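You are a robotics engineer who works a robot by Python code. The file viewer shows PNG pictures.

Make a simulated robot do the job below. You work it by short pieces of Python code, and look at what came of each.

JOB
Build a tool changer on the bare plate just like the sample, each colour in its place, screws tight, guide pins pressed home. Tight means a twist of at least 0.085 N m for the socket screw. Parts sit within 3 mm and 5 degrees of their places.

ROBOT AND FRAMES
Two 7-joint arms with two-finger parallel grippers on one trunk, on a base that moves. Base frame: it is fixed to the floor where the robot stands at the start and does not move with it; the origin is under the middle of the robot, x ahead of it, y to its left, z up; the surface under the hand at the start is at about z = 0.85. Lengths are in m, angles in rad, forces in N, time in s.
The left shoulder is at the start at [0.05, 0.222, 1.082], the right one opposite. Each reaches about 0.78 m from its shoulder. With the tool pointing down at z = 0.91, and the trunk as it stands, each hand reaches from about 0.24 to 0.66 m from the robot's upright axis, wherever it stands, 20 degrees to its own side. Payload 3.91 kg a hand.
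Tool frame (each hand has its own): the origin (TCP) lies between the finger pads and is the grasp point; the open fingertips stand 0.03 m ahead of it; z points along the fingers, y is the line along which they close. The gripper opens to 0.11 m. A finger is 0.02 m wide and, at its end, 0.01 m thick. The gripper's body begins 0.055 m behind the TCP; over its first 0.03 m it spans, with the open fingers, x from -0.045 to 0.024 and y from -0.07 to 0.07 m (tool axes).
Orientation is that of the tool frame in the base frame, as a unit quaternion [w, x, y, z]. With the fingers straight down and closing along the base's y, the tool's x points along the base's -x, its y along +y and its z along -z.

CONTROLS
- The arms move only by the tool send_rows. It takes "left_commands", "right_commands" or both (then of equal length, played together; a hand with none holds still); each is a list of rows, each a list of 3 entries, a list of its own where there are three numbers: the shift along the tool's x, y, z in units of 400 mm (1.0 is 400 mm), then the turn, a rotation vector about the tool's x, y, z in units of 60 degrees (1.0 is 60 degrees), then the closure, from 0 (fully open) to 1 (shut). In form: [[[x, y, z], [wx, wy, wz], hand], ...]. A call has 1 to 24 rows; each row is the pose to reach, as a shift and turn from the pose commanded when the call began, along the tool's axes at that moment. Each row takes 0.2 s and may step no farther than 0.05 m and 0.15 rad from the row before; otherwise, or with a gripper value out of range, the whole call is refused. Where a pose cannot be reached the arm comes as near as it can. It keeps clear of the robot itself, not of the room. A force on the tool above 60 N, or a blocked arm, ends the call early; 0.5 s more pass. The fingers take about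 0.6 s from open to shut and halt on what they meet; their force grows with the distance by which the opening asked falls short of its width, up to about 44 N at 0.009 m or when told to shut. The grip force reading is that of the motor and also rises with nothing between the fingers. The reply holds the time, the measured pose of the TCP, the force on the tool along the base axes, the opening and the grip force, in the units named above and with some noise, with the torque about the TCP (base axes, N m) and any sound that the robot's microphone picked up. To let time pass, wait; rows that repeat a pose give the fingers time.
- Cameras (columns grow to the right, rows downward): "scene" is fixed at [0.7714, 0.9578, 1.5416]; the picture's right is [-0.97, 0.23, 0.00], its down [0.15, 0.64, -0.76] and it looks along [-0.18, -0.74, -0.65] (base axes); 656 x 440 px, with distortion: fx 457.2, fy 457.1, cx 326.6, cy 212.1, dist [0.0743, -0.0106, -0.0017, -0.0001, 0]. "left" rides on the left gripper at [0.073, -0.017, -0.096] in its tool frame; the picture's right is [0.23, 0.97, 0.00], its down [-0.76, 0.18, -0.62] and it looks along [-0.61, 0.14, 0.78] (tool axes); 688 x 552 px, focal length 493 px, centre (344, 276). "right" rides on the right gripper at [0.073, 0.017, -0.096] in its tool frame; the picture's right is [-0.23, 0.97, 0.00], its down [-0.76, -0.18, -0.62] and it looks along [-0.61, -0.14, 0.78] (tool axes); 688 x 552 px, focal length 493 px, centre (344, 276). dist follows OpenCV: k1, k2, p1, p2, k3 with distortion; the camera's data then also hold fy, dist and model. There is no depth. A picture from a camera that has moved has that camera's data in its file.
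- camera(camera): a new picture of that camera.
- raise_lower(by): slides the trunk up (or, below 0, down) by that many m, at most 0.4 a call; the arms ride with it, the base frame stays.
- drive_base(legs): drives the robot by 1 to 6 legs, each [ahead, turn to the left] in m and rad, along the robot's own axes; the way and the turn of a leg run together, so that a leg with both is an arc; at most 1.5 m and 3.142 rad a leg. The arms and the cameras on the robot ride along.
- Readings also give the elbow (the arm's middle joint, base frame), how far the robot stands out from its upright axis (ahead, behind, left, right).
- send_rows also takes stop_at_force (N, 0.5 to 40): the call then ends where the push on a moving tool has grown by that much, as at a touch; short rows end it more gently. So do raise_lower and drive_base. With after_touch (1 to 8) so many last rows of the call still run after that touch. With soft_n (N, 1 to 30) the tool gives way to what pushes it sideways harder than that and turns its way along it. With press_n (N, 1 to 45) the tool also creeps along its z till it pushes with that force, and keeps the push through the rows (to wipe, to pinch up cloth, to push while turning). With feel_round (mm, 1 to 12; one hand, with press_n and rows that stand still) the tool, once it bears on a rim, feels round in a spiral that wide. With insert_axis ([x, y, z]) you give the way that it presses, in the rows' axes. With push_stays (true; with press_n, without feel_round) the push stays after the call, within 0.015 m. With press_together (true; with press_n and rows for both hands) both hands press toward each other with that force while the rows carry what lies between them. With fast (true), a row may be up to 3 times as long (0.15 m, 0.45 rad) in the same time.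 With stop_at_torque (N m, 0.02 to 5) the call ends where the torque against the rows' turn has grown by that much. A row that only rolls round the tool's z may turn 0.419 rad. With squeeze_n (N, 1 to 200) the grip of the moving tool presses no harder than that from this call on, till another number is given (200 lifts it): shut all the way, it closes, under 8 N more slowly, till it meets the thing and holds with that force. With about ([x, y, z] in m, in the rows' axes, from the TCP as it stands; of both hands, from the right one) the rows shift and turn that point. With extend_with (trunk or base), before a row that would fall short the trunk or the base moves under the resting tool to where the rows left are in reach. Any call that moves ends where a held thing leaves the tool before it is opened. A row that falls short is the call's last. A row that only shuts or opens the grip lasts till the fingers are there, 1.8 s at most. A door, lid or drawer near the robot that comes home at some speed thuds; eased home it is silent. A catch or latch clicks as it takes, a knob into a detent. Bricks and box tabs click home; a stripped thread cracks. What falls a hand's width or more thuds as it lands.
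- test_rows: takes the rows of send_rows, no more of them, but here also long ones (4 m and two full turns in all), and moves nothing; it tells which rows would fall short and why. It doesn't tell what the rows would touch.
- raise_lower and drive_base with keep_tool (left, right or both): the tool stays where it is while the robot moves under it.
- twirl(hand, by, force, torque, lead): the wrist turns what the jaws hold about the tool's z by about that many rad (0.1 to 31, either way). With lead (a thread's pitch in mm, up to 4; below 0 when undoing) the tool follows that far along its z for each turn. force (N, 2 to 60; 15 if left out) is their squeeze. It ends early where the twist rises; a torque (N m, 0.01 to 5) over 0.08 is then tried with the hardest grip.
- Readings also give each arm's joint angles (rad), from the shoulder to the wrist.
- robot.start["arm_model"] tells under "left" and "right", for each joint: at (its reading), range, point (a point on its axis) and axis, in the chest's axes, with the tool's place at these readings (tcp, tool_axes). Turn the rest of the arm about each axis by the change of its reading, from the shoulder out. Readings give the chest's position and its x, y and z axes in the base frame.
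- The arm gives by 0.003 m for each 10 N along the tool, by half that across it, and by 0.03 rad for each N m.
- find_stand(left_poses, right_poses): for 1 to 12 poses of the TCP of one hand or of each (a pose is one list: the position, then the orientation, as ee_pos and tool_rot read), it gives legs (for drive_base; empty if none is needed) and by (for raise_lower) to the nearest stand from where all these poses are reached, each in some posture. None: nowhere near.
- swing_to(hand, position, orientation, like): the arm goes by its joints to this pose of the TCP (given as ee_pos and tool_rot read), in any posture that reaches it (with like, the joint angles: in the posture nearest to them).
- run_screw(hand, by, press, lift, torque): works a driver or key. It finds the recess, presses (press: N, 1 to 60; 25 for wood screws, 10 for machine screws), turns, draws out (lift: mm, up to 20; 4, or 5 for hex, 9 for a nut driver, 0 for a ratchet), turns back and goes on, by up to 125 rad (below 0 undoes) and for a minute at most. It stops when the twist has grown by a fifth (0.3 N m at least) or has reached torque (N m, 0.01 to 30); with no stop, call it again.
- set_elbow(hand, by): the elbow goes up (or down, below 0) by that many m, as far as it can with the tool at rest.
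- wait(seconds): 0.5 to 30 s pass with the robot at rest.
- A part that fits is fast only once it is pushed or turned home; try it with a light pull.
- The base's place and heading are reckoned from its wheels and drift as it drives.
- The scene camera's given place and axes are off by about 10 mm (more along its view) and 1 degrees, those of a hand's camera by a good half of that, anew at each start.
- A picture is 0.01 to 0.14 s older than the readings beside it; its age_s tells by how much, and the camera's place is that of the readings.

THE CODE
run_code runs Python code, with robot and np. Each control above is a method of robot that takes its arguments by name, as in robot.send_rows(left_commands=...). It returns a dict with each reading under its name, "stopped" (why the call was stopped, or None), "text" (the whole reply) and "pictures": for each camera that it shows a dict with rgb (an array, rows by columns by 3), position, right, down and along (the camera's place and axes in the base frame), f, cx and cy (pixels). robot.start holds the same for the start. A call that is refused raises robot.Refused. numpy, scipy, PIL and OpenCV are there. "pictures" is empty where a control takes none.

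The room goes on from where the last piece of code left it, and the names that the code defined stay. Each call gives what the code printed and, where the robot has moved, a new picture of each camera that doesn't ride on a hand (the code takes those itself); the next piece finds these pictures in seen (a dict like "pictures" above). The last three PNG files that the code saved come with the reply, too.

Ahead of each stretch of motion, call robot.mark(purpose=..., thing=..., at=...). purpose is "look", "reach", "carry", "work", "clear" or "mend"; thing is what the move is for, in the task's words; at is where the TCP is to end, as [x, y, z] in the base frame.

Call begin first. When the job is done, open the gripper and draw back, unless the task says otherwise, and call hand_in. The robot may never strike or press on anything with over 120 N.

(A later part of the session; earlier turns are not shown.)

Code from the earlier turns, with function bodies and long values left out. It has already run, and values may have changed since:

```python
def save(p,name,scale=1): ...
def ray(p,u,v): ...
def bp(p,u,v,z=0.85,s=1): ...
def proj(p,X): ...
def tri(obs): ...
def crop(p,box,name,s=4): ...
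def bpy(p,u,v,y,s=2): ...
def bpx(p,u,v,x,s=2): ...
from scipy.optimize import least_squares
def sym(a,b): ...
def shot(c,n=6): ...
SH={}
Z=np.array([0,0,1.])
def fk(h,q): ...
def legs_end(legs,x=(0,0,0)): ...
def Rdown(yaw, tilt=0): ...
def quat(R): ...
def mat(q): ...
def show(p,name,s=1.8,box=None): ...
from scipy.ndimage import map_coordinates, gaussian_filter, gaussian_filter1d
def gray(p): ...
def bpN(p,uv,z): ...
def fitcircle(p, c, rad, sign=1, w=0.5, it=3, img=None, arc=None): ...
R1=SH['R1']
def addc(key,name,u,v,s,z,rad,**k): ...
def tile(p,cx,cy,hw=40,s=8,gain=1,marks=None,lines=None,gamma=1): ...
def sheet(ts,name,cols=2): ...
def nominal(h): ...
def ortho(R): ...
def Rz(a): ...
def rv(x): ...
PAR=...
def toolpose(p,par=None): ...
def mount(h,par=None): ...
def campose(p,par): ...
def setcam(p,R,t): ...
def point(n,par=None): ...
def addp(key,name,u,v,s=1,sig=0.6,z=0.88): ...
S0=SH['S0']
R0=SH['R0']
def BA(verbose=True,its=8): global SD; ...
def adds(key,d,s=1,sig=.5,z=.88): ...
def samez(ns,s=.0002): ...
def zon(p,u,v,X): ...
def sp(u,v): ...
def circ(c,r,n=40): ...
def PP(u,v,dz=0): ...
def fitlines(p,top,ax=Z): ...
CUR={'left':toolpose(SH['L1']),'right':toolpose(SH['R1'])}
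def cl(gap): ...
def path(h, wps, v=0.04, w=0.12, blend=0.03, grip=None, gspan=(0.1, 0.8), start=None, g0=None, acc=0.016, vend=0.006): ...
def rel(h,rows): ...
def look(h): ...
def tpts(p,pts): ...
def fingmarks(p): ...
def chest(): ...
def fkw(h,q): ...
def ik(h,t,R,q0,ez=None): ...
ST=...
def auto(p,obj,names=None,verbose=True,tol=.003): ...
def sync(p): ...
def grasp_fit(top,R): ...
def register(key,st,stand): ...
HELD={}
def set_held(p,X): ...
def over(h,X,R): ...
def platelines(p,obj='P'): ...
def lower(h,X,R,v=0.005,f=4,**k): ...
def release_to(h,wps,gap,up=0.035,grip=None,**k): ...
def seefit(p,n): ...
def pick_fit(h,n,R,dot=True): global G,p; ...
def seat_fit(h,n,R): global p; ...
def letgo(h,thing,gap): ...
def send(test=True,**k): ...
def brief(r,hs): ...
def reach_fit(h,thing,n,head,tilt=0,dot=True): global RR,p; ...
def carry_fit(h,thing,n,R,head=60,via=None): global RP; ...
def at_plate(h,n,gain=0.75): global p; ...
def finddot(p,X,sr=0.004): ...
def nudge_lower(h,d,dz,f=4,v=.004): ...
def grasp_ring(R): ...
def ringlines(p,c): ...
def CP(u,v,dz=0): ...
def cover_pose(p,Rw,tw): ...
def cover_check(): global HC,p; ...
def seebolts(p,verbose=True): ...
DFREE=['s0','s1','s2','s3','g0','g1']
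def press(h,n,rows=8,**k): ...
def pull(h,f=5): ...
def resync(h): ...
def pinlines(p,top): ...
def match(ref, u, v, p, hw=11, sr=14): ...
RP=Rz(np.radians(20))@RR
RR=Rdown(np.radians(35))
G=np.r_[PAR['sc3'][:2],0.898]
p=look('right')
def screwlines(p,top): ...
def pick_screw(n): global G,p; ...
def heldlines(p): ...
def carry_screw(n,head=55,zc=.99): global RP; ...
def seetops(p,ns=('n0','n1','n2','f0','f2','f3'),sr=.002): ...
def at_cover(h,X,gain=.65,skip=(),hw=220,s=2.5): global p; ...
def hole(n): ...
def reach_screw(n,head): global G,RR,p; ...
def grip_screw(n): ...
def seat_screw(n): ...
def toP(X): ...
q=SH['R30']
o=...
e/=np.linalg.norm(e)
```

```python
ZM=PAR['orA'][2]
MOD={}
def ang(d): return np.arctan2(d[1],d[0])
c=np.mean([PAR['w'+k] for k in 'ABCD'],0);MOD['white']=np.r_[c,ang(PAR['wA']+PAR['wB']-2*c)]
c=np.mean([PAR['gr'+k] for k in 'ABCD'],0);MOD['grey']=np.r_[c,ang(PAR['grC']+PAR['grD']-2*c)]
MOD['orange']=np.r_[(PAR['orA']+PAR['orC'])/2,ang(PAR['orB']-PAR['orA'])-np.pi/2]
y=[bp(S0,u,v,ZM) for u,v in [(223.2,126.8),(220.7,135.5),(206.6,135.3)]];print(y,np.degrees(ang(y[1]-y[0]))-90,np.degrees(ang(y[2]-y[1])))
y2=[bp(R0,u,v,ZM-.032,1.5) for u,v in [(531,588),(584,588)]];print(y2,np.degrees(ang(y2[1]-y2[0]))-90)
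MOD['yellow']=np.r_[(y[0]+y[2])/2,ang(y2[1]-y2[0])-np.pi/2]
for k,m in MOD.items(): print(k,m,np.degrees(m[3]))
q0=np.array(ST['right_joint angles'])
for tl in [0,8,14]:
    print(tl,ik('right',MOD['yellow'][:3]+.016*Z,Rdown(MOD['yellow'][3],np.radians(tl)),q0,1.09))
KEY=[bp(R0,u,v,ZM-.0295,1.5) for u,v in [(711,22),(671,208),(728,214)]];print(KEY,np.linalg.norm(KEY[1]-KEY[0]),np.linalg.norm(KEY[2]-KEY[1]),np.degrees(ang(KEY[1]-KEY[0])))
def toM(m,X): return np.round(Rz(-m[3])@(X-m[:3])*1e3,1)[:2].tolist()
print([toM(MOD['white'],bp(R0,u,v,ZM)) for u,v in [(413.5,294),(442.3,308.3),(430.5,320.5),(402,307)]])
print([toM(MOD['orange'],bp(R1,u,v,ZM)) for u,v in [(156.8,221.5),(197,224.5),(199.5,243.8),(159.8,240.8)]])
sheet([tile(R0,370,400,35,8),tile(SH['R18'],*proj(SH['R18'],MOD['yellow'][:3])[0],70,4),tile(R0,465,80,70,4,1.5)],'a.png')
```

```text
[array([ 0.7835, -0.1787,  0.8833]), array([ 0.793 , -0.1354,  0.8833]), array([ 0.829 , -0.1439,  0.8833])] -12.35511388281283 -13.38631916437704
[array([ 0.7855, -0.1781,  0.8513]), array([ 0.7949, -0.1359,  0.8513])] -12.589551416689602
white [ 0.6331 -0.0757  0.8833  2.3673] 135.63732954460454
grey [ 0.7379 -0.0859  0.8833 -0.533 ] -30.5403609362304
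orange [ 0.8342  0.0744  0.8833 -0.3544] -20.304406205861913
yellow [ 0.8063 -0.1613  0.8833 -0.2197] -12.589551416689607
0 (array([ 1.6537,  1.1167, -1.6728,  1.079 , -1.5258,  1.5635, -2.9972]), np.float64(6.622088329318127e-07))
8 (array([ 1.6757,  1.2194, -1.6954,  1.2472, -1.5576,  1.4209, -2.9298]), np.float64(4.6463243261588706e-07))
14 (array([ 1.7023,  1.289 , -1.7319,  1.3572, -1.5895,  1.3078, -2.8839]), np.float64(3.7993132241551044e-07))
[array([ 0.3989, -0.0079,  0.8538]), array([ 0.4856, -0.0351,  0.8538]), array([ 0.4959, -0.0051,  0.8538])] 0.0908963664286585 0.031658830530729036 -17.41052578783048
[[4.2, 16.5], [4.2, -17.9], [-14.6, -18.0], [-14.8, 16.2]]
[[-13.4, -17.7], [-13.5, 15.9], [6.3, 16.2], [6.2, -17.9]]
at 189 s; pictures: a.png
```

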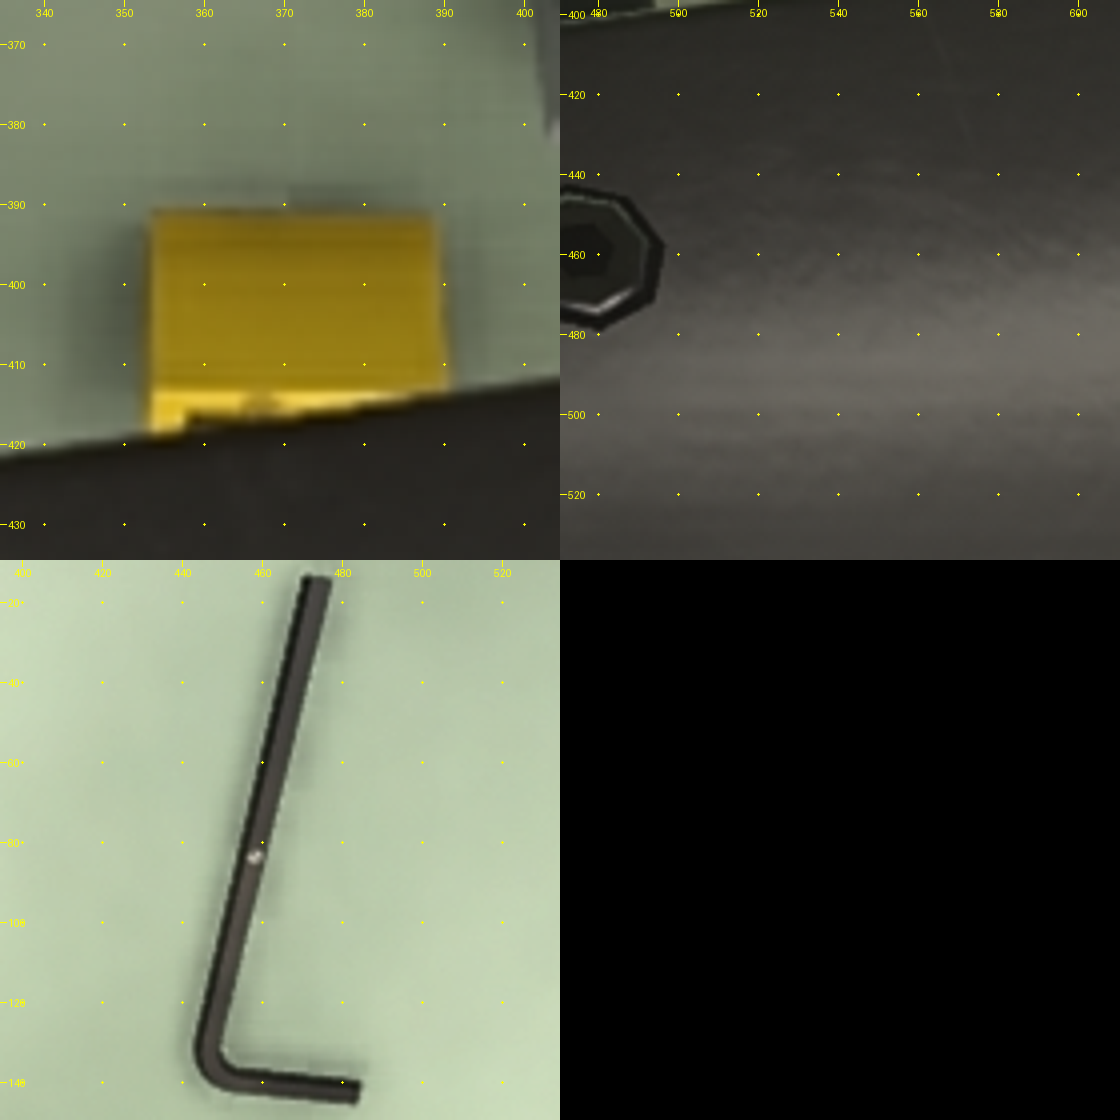

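```python
HW,HD=.022,.018
def modsegs(full=False):
    S_=[((-HD,-HW+.002),(-HD,HW-.002)),((-HD+.002,HW),(HD-.002,HW)),((HD-.002,-HW),(-HD+.002,-HW)),((HD,HW-.002),(HD,.007)),((HD,-.007),(HD,-HW+.002))]
    return [(np.r_[a,0],np.r_[b,0]) for a,b in S_]
def modlines(p,m):
    o=[(HD,.0055),(HD,HW),(-HD,HW),(-HD,-HW),(HD,-HW),(HD,-.0055),(HD-.003,-.0055),(HD-.003,-.0095),(HD-.008,-.0095),(HD-.008,.0095),(HD-.003,.0095),(HD-.003,.0055),(HD,.0055)]
    pn=[(-.014,-.017),(.006,-.017),(.006,.017),(-.014,.017),(-.014,-.017)]
    return [proj(p,np.array([np.r_[a,z] for a in L])@Rz(m[3]).T+m[:3]) for L,z in ((o,0),(o,-.032),(pn,PZ))]
PZ=.0004
def fitpanel(p,m,sr=.0025):
    m=m.copy();g=p['rgb'].astype(np.float32).max(2);hx,hy=.010,.017
    for it in range(3):
        w=sr if it==0 else .001;E=[];s=np.linspace(-w,w,61)
        for ax,sg,half,oth in ((0,1,hx,hy),(0,-1,hx,hy),(1,1,hy,hx),(1,-1,hy,hx)):
            for a in np.linspace(-oth+.002,oth-.002,14):
                L=np.zeros((61,3));L[:,ax]=sg*(half+s);L[:,1-ax]=a;L[:,0]-=.004;L[:,2]=PZ
                X=L@Rz(m[3]).T+m[:3];uv=proj(p,X)
                d=gaussian_filter1d(map_coordinates(g,uv[:,::-1].T,order=1),max(1,.6/np.linalg.norm(uv[1]-uv[0])),order=1,mode='nearest')
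                E.append((ax,sg,X[np.argmax(d)]))
        def f(x):
            o=[]
            for ax,sg,X in E:
                l=Rz(-x[2])@(X-[x[0],x[1],0])+[.004,0,0];o.append((sg*l[ax]-x[3+ax])*1e3)
            return np.r_[o,(x[3]-PX)*5e3,(x[4]-PY)*5e3]
        r=least_squares(f,[m[0],m[1],m[3],hx,hy],loss='cauchy',f_scale=.15 if it else .5)
        m[[0,1,3]]=r.x[:3];hx,hy=r.x[3:]
    print('panel',np.round([hx*2e3,hy*2e3],2),'res by side',np.round(np.median(abs(r.fun[:56].reshape(4,14)),1),2),m)
    return m
PX,PY=.01,.017
def yawpath(h,wps):
    # wps: (position, heading in degrees), tool straight down
    return [(np.array(t),Rdown(np.radians(a))) for t,a in wps]
def reach_mod(n,h0,h1):
    global RR,G,p,M
    m=MOD[n];RR=Rdown(np.radians(h1));G=m[:3]+.016*Z;t=CUR['right'][1]
    robot.mark(purpose="reach",thing=n+" module",at=G.tolist())
    a=np.r_[t[:2],.99];b=G+.075*Z;mid=(a+b)/2;mid[0]=max(mid[0],.69)
    send(right=path('right',[(a,CUR['right'][0])]+yawpath('right',[(mid,(h0+h1)/2),(b,h1),(G+.03*Z,h1)]),blend=.035,v=.047,w=.143,grip=cl(.062),gspan=(.3,.8)))
    p=look('right');M=fitpanel(p,m);print('moved',M-m)
    sheet([tile(p,344,200,120,4,lines=modlines(p,M),gain=1.2)],'a.png',1)
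reach_mod('orange',55,-20.3)
```

```text
t 192.2 []
  right pos [0.8351, 0.0731, 0.9305] F [0.3, -0.7, 0.2] T [0.0, 0.02, 0.02] gap 0.0608 gf 0.1 q [1.895, 0.812, -1.936, 1.478, -1.335, 1.468, -2.213] elbz 1.1407 chest z 1.08
picture R77
panel [19.71 34.28] res by side [0.03 0.03 0.03 0.03] [ 0.8351  0.0732  0.8833 -0.3528]
moved [ 0.0009 -0.0012  0.      0.0016]
at 192 s; pictures: scene, a.png
```

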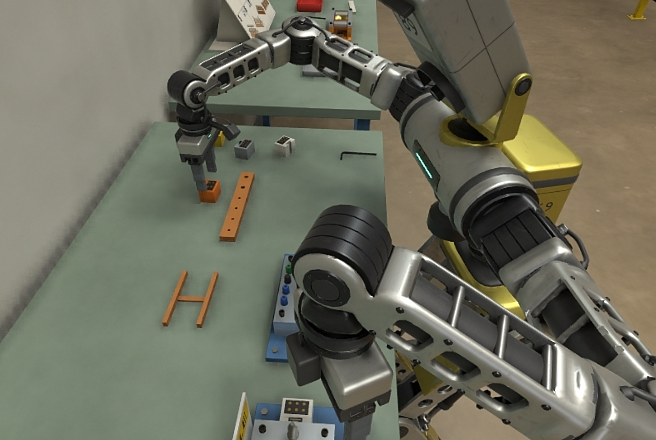

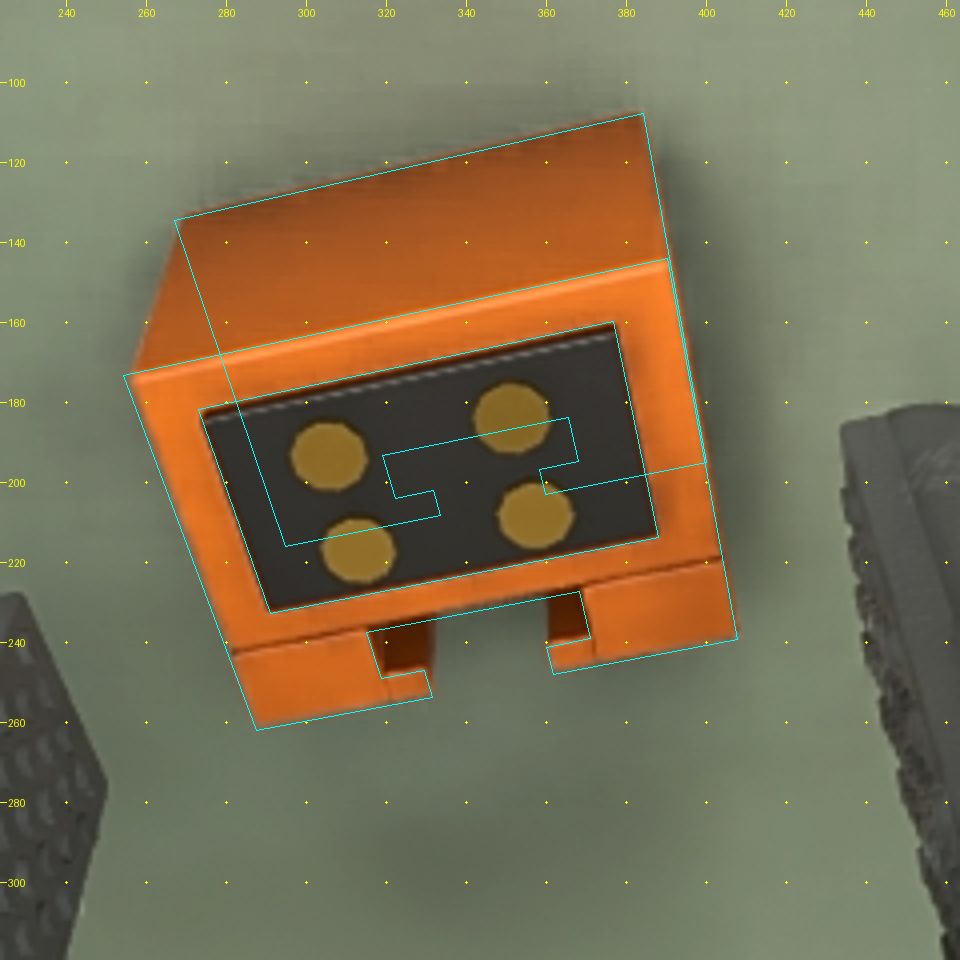

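```python
PX,PY=.00986,.01714
SEAT={'orange':(0,.075,-np.pi/2),'white':(0,-.075,np.pi/2),'grey':(-.055,-.034,0),'yellow':(-.055,.034,0)}
def seat_of(n,gap=.0005):
    u,v,a=SEAT[n];a+=PAR['P'][3];return PAR['P'][:3]+Rz(PAR['P'][3])@[u,v,0]-Rz(a)[:,0]*(HD+gap),a
def wrap(a): return (a+np.pi)%(2*np.pi)-np.pi
def grip_mod(n):
    global RR,G,p,M,MY
    Rt,t=toolpose(p);CUR['right']=(CUR['right'][0],p['aim'][1]+.85*(t-p['aim'][1]))
    RR=Rz(wrap(2*(M[3]-ang(-RR[:,0])))/2)@RR;G=M[:3]+.0155*Z
    r=send(right=path('right',[(G,RR)],v=.015)+[(G,RR,1.)],squeeze_n=30)
    assert .041<r['right_finger_gap']<.045
    p=look('right');M=fitpanel(p,M);set_held(p,M[:3]);MY=toolpose(p)[0].T@Rz(M[3])[:,0];print(MY)
def heldlines(p):
    R,t=toolpose(p);return modlines(p,np.r_[t+R@HELD['right'],ang(R@MY)])
def carry_mod(n,zc=1.0,via=None):
    global RP
    X,a=seat_of(n,.0015);d=wrap(a-ang(RR@MY));RP=Rz(d)@RR;A=over('right',X+.045*Z,RP)
    robot.mark(purpose="carry",thing=n+" module",at=(A-0.045*Z).tolist())
    mid=[] if via is None else [(np.array(via),Rz(d/2)@RR)]
    send(right=path('right',[(np.r_[CUR['right'][1][:2],zc-.015],RR)]+mid+[(np.r_[A[:2],zc],RP),(A,RP)],blend=.03,v=.047,w=.14))
    at_mod(n)
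def at_mod(n):
    X,a=seat_of(n);at_cover('right',X,hw=260,s=2.2);R,t=toolpose(p);print('in module axes',Rz(-a)@(t+R@HELD['right']-X),'yaw',wrap(ang(R@MY)-a))
grip_mod('orange');carry_mod('orange',1.005)
```

```text
t 193.9 []
  right pos [0.835, 0.0736, 0.8973] F [0.2, -0.8, -0.2] T [-0.01, 0.04, -0.01] gap 0.0437 gf 18.4 q [1.834, 0.815, -1.948, 1.487, -1.372, 1.405, -2.204] elbz 1.1298 chest z 1.08
picture R78
panel [19.8  34.18] res by side [0.03 0.03 0.03 0.03] [ 0.8347  0.0732  0.8833 -0.3538]
held point in tool [ 0.     -0.0001  0.0144]
[-1.     -0.0036  0.0014]
t 197.8 []
  right pos [0.6973, 0.5286, 0.9527] F [-0.7, 0.0, -2.5] T [0.01, 0.0, 0.02] gap 0.0435 gf 26.0 q [2.077, -0.358, -1.904, 1.225, -0.93, 1.304, 0.098] elbz 1.21 chest z 1.0807
picture R79
R79 [('bolt1', -0.5, -0.0), ('bolt3', -0.6, -0.1)]
tops [('n2', [-0.7, -0.1])]
sync [0.6979 0.5287 0.9529] aim was [0.6983 0.5276 0.9545] rot diff [-0.0035 -0.0049 -0.0017]
offset [0.     0.002  0.0434]
in module axes [-0.002  -0.0006  0.0434] yaw -0.0017273400461772503
at 198 s; pictures: scene, a.png
```

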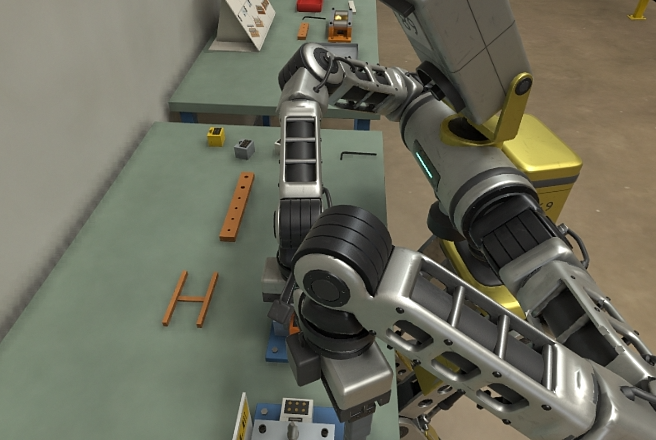

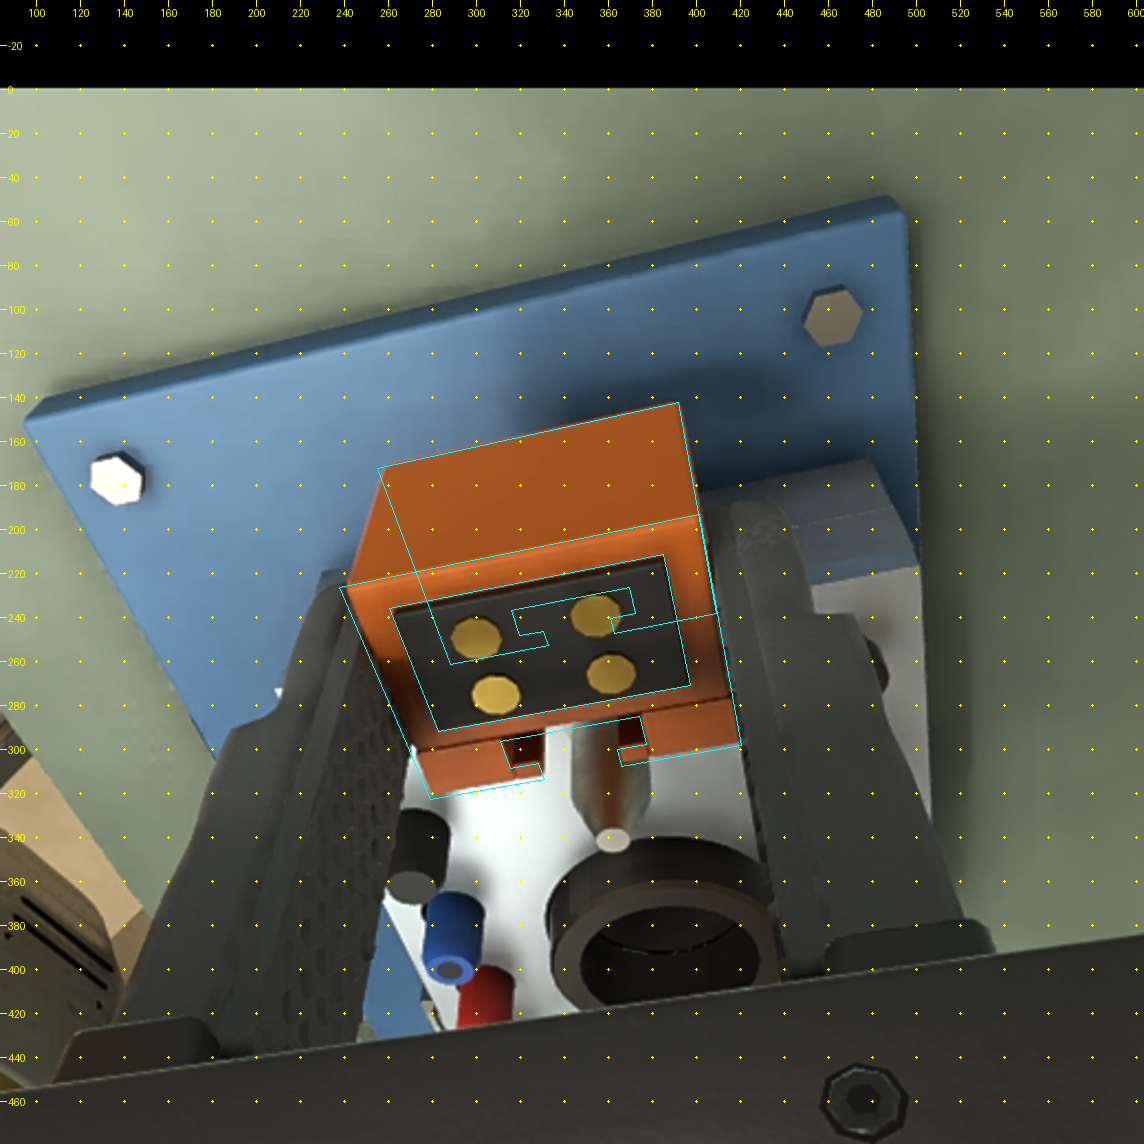

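```python
adds(p['key'],dict(Wg1=(362,341.5)));BA(False)
def slide_mod(n,g_end=.00075):
    CUR['right']=(RP,p['aim'][1]+.7*(toolpose(p)[1]-p['aim'][1]))
    rows=[(over('right',seat_of(n,g)[0]+dz*Z,RP),RP,1.) for dz,g in [(.0405,g_end+.0007),(.037,g_end+.0005),(.034,g_end+.0001),(.031,g_end),(.028,g_end),(.023,g_end),(.018,g_end),(.013,g_end),(.008,g_end),(.004,g_end),(.001,g_end),(-.001,g_end)]]
    send(right=rows,stop_at_force=7);at_mod(n);R,t=toolpose(p)
    return (t+R@HELD['right']-seat_of(n)[0])[2]<.0012
print(slide_mod('orange'))
```

```text
t 200.4 []
  right pos [0.6975, 0.5263, 0.9114] F [-0.6, -0.2, 2.3] T [0.02, 0.03, 0.04] gap 0.0435 gf 25.6 q [2.005, -0.372, -1.967, 1.257, -0.979, 1.22, 0.12] elbz 1.1904 chest z 1.0808
picture R80
R80 [('bolt1', -1.1, -0.4), ('bolt3', -0.5, -0.5)]
tops []
sync [0.6981 0.5266 0.9101] aim was [0.698  0.5269 0.9085] rot diff [-0.0037 -0.002   0.0003]
offset [ 0.0003 -0.      0.0006]
in module axes [-0.      0.0003  0.0006] yaw 0.0002747360925128284
True
at 200 s; pictures: scene, a.png
```

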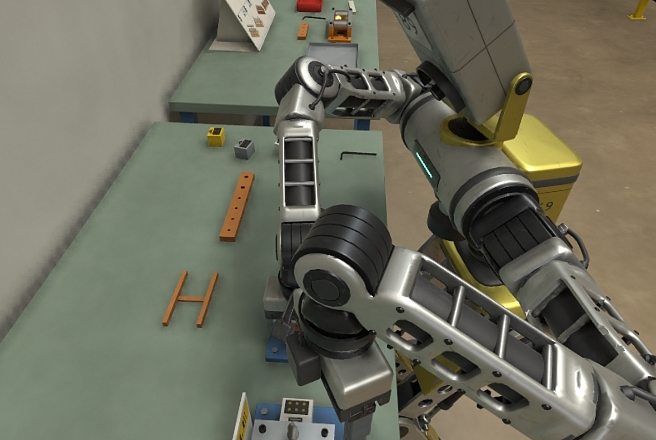

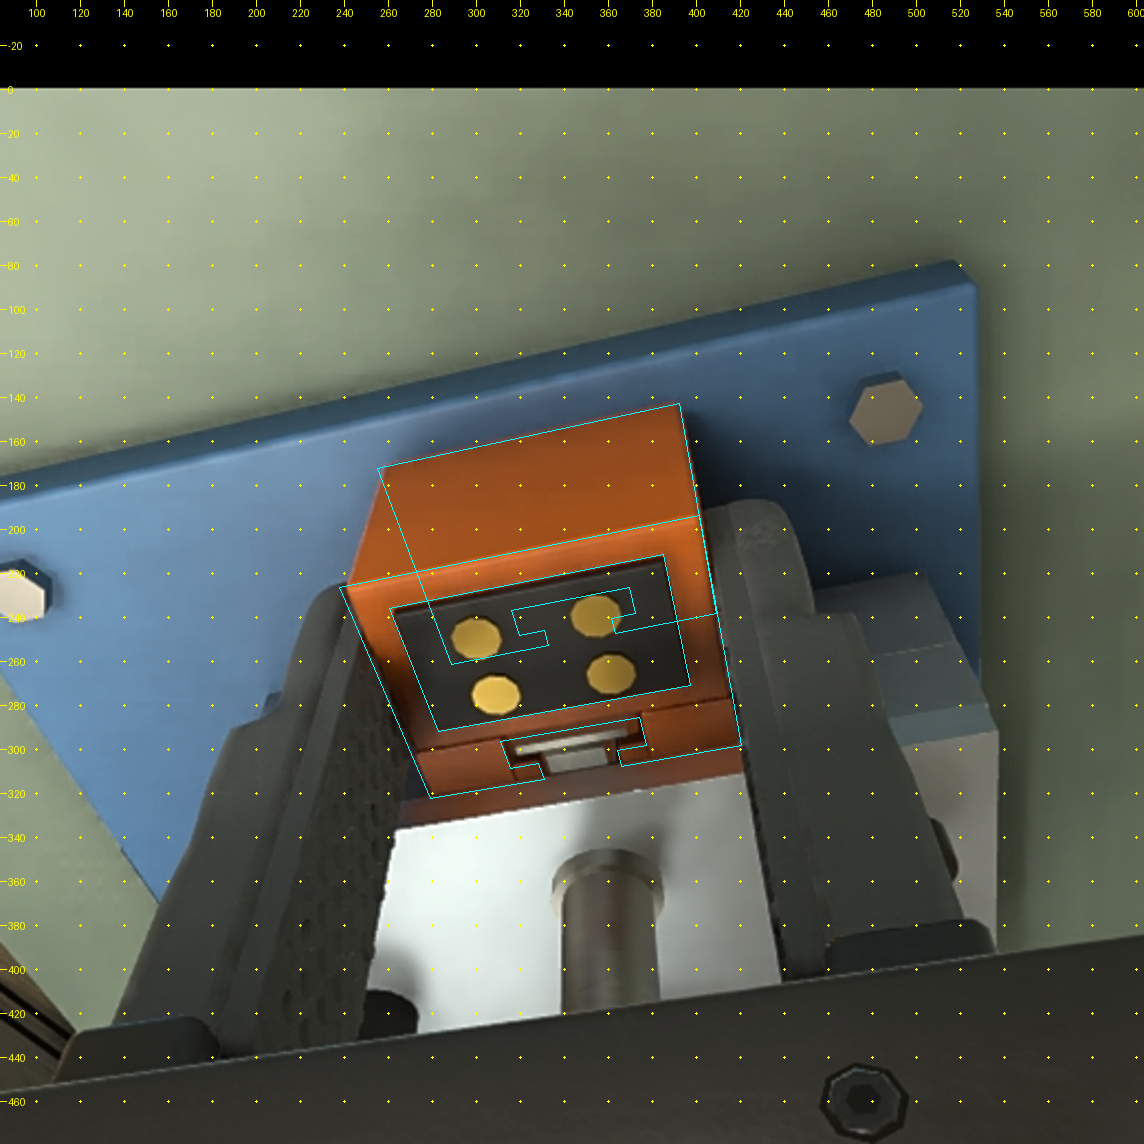

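```python
letgo('right','orange module',.06)
CUR['right']=(RP,CUR['right'][1]-.001*Z)
reach_mod('grey',-107,-210.5)
```

```text
t 201.0 []
  right pos [0.698, 0.5258, 0.9095] F [0.2, -0.7, -0.1] T [-0.01, -0.01, -0.01] gap 0.0593 gf 0.2 q [2.004, -0.372, -1.969, 1.258, -0.981, 1.216, 0.12] elbz 1.187 chest z 1.0807
t 205.3 []
  right pos [0.7382, -0.0875, 0.9291] F [0.1, -0.1, -0.4] T [0.01, 0.01, -0.01] gap 0.0623 gf 0.1 q [2.183, 1.302, -2.194, 1.653, -1.421, 1.534, 0.789] elbz 1.1279 chest z 1.0807
picture R81
panel [19.8 34.3] res by side [0.03 0.04 0.03 0.03] [ 0.7377 -0.0865  0.8833 -0.5521]
moved [-0.0002 -0.0006  0.     -0.019 ]
at 205 s; pictures: scene, a.png
```

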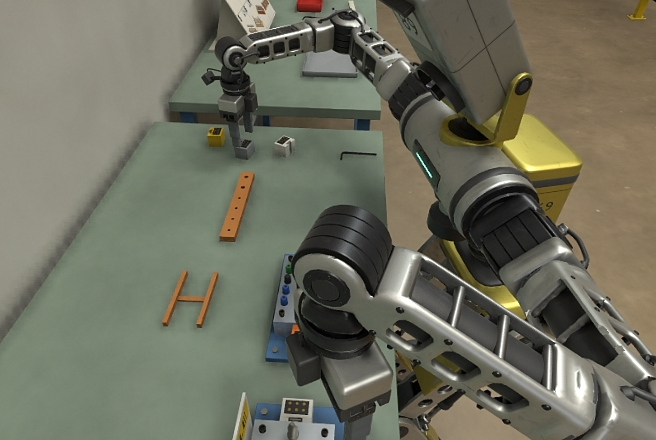

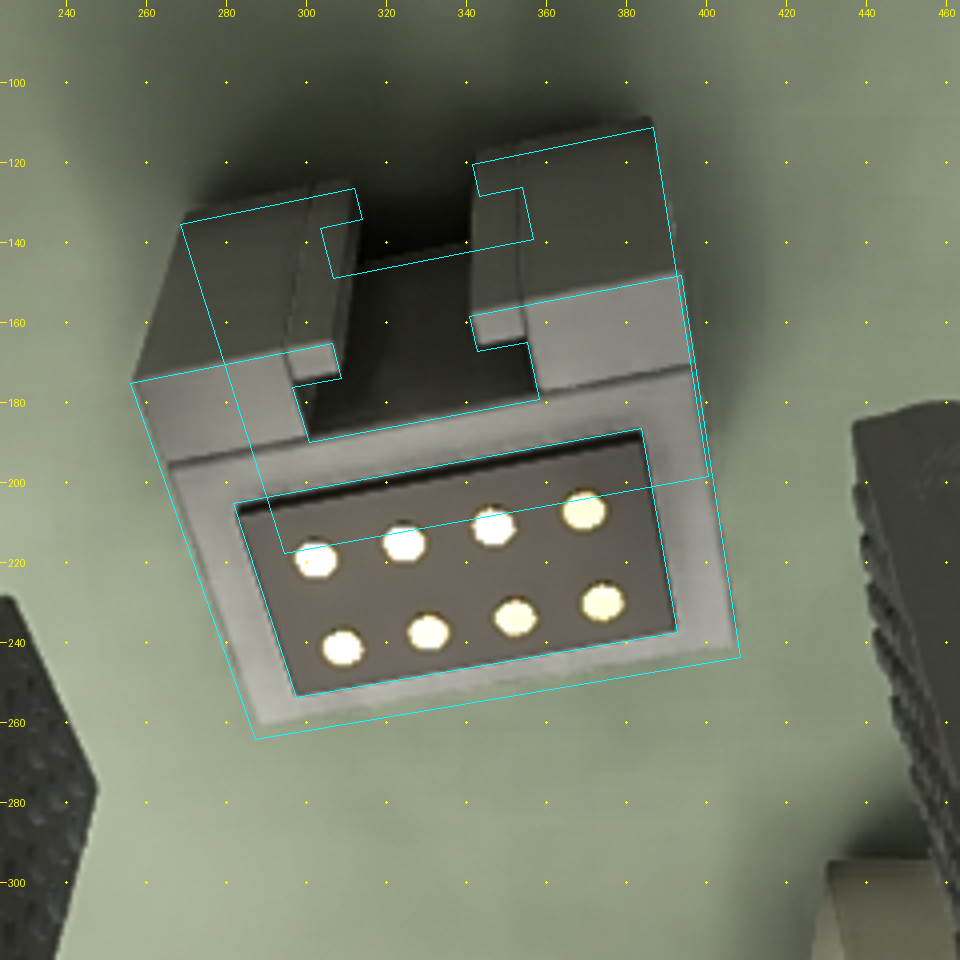

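```python
PZ=.001
grip_mod('grey');carry_mod('grey',.99,via=(.68,.16,.99))
sheet([tile(p,335,200,80,6,lines=heldlines(p),gain=1.4)],'b.png',1)
```

```text
t 207.5 []
  right pos [0.7371, -0.0868, 0.9005] F [-0.4, 0.8, -0.1] T [-0.03, -0.01, 0.02] gap 0.0432 gf 29.4 q [2.054, 1.326, -2.126, 1.674, -1.47, 1.471, 0.824] elbz 1.1132 chest z 1.0828
picture R82
panel [20.06 34.37] res by side [0.03 0.03 0.03 0.02] [ 0.7376 -0.0867  0.8833 -0.5483]
held point in tool [ 0.0003 -0.0002  0.0167]
[ 1.     -0.0001  0.0026]
t 211.1 []
  right pos [0.5875, 0.4267, 0.9586] F [-0.3, -0.1, -0.8] T [-0.01, -0.02, 0.03] gap 0.0431 gf 29.0 q [2.169, -0.017, -1.759, 1.969, -1.061, 1.194, 2.082] elbz 1.2472 chest z 1.083
picture R83
R83 [('bolt0', -0.4, 0.2), ('bolt1', -1.0, -0.5)]
tops [('n0', [-0.8, -0.5]), ('n1', [-0.9, -0.6]), ('n2', [-0.9, -0.6])]
sync [0.5882 0.4276 0.9586] aim was [0.5892 0.4262 0.9569] rot diff [-0.0006 -0.0021  0.0053]
offset [-0.002   0.0017  0.0467]
in module axes [-0.0024  0.0011  0.0467] yaw 0.005293363868560608
at 211 s; pictures: scene, a.png, b.png
```

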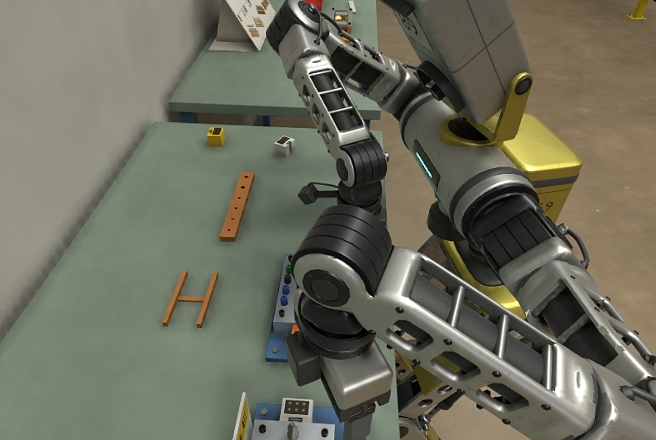

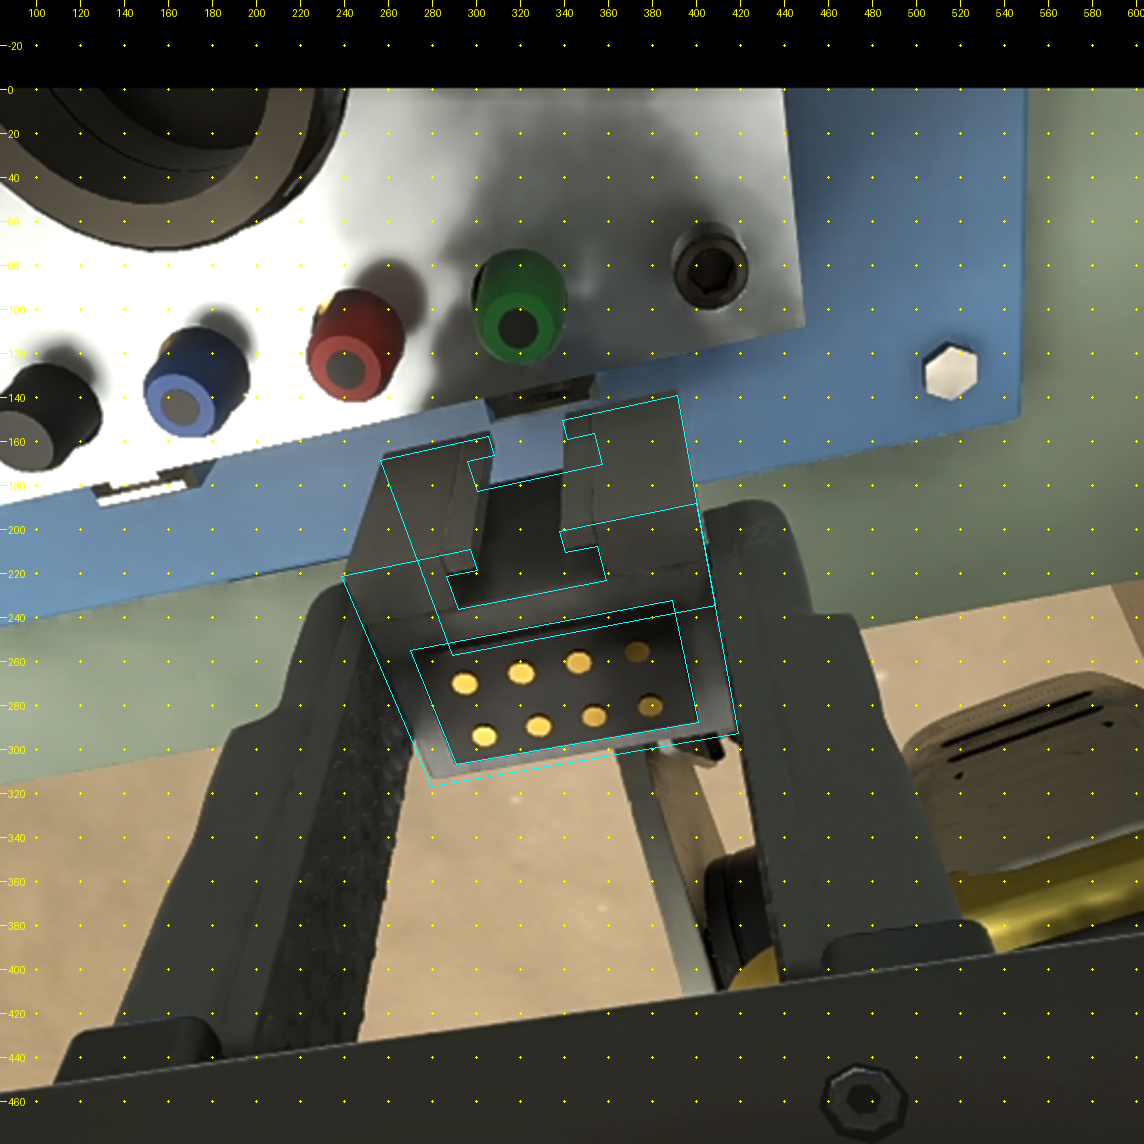

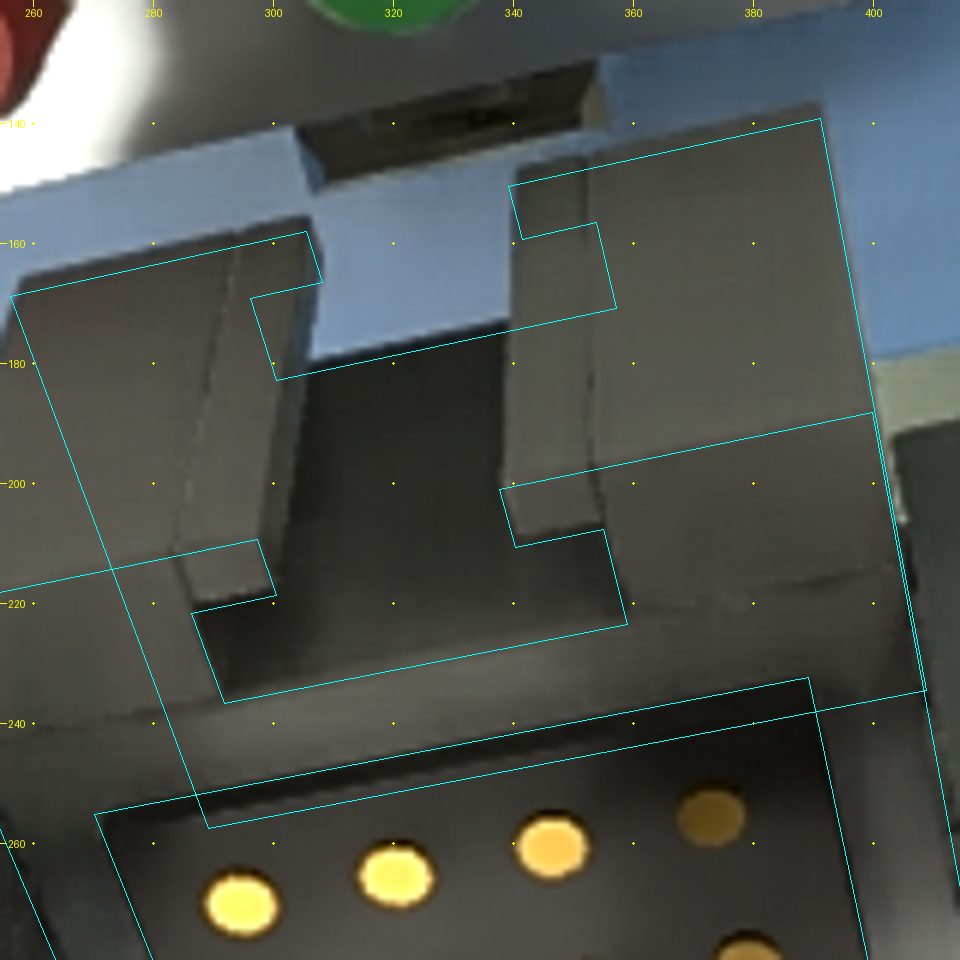

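```python
HELD['right']=HELD['right']+[.0009,0,-.0004]
if slide_mod('grey'):
    sheet([tile(p,335,230,100,5,gain=1.6)],'b.png',1)
    letgo('right','grey module',.056)
    CUR['right']=(RP,CUR['right'][1]-.0005*Z)
    reach_mod('yellow',-197,-192.6)
```

```text
t 213.7 []
  right pos [0.5898, 0.4257, 0.9114] F [-1.4, -0.2, 5.5] T [0.02, -0.09, -0.02] gap 0.0431 gf 29.2 q [2.107, -0.063, -1.864, 1.997, -1.169, 1.089, 2.135] elbz 1.2261 chest z 1.0831
picture R84
R84 [('bolt0', 0.5, -0.3)]
tops [('n0', [0.5, -0.2]), ('n1', [0.4, -0.2]), ('n2', [0.4, -0.1])]
sync [0.5894 0.4258 0.9115] aim was [0.589  0.4262 0.9105] rot diff [ 0.0009 -0.004   0.004 ]
offset [ 0.0002 -0.0003  0.    ]
in module axes [ 0.0003 -0.0003  0.    ] yaw 0.00398793096496286
t 214.7 []
  right pos [0.5898, 0.4257, 0.9114] F [-0.2, 0.5, 0.3] T [-0.01, -0.03, 0.0] gap 0.0561 gf 0.1 q [2.107, -0.063, -1.864, 1.997, -1.169, 1.089, 2.133] elbz 1.2261 chest z 1.083
t 218.8 []
  right pos [0.8061, -0.1617, 0.9287] F [-0.7, -0.2, -0.7] T [0.01, 0.0, -0.02] gap 0.0624 gf 0.0 q [1.927, 1.08, -2.039, 1.072, -1.358, 1.522, 0.131] elbz 1.1267 chest z 1.0818
picture R85
panel [19.71 34.22] res by side [0.03 0.03 0.02 0.03] [ 0.8063 -0.1623  0.8833 -0.2515]
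moved [-0.     -0.0009  0.     -0.0317]
at 219 s; pictures: scene, b.png, a.png
```

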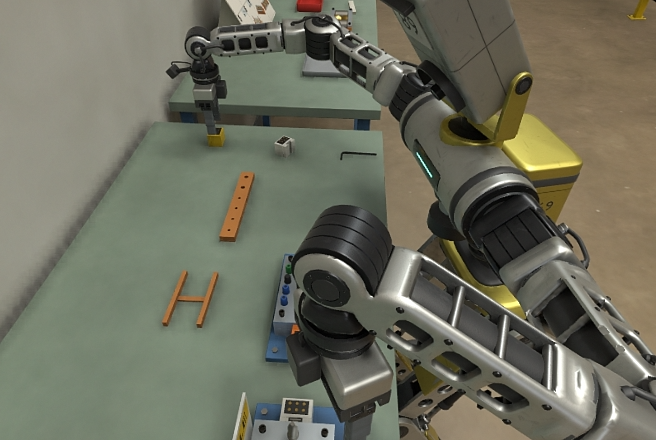

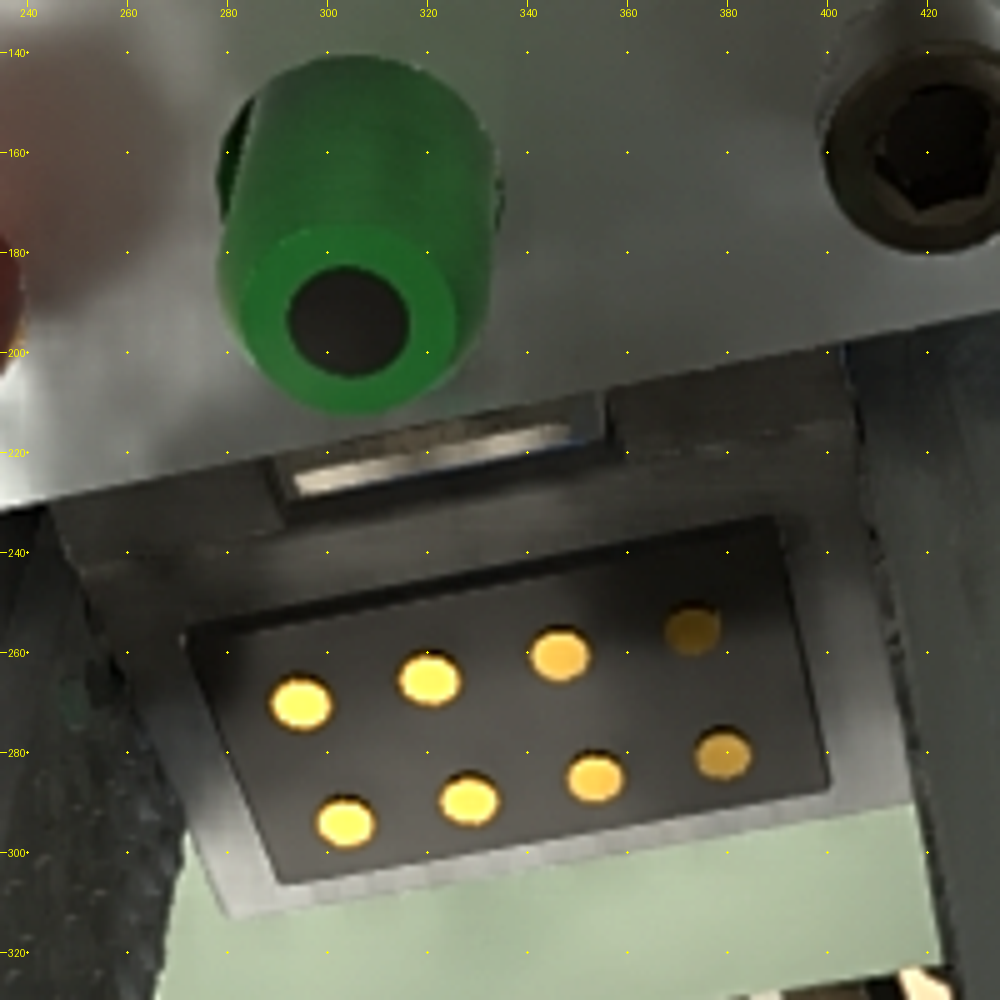

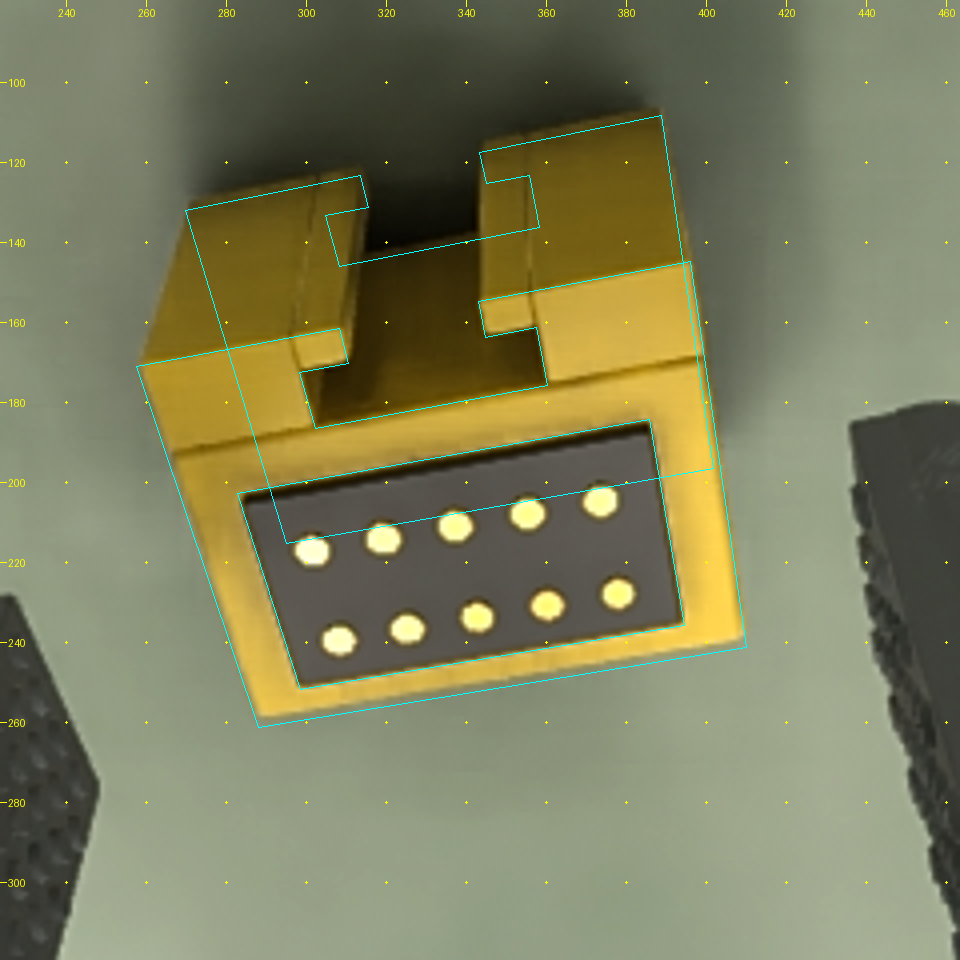

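```python
grip_mod('yellow');HELD['right']=HELD['right']+[.0007,0,0]
carry_mod('yellow',1.0,via=(.66,.22,.995))
sheet([tile(p,335,200,80,6,lines=heldlines(p),gain=1.4)],'b.png',1)
```

```text
t 221.1 []
  right pos [0.8064, -0.1623, 0.8984] F [-0.8, 0.2, 1.0] T [-0.04, 0.02, 0.0] gap 0.0433 gf 26.4 q [1.862, 1.087, -2.04, 1.08, -1.356, 1.45, 0.161] elbz 1.1176 chest z 1.0818
picture R86
panel [19.95 34.26] res by side [0.03 0.04 0.03 0.03] [ 0.8067 -0.1622  0.8833 -0.255 ]
held point in tool [-0.0002 -0.0001  0.0154]
[1.     0.0058 0.0015]
t 225.5 []
  right pos [0.6084, 0.4906, 0.9538] F [-1.0, -1.1, -0.8] T [0.0, -0.03, -0.01] gap 0.0433 gf 26.2 q [2.136, -0.213, -1.77, 1.688, -1.03, 1.225, 1.995] elbz 1.2329 chest z 1.0807
picture R87
R87 [('bolt1', 0.3, -0.2)]
tops [('n0', [0.4, 0.1]), ('n1', [0.4, 0.0]), ('n2', [0.4, -0.0])]
sync [0.6078 0.4913 0.9547] aim was [0.6087 0.4914 0.9555] rot diff [ 0.0011 -0.0048  0.0066]
offset [-0.0018  0.0002  0.0442]
in module axes [-0.0017 -0.0003  0.0442] yaw 0.006626565606429935
at 226 s; pictures: scene, a.png, b.png
```

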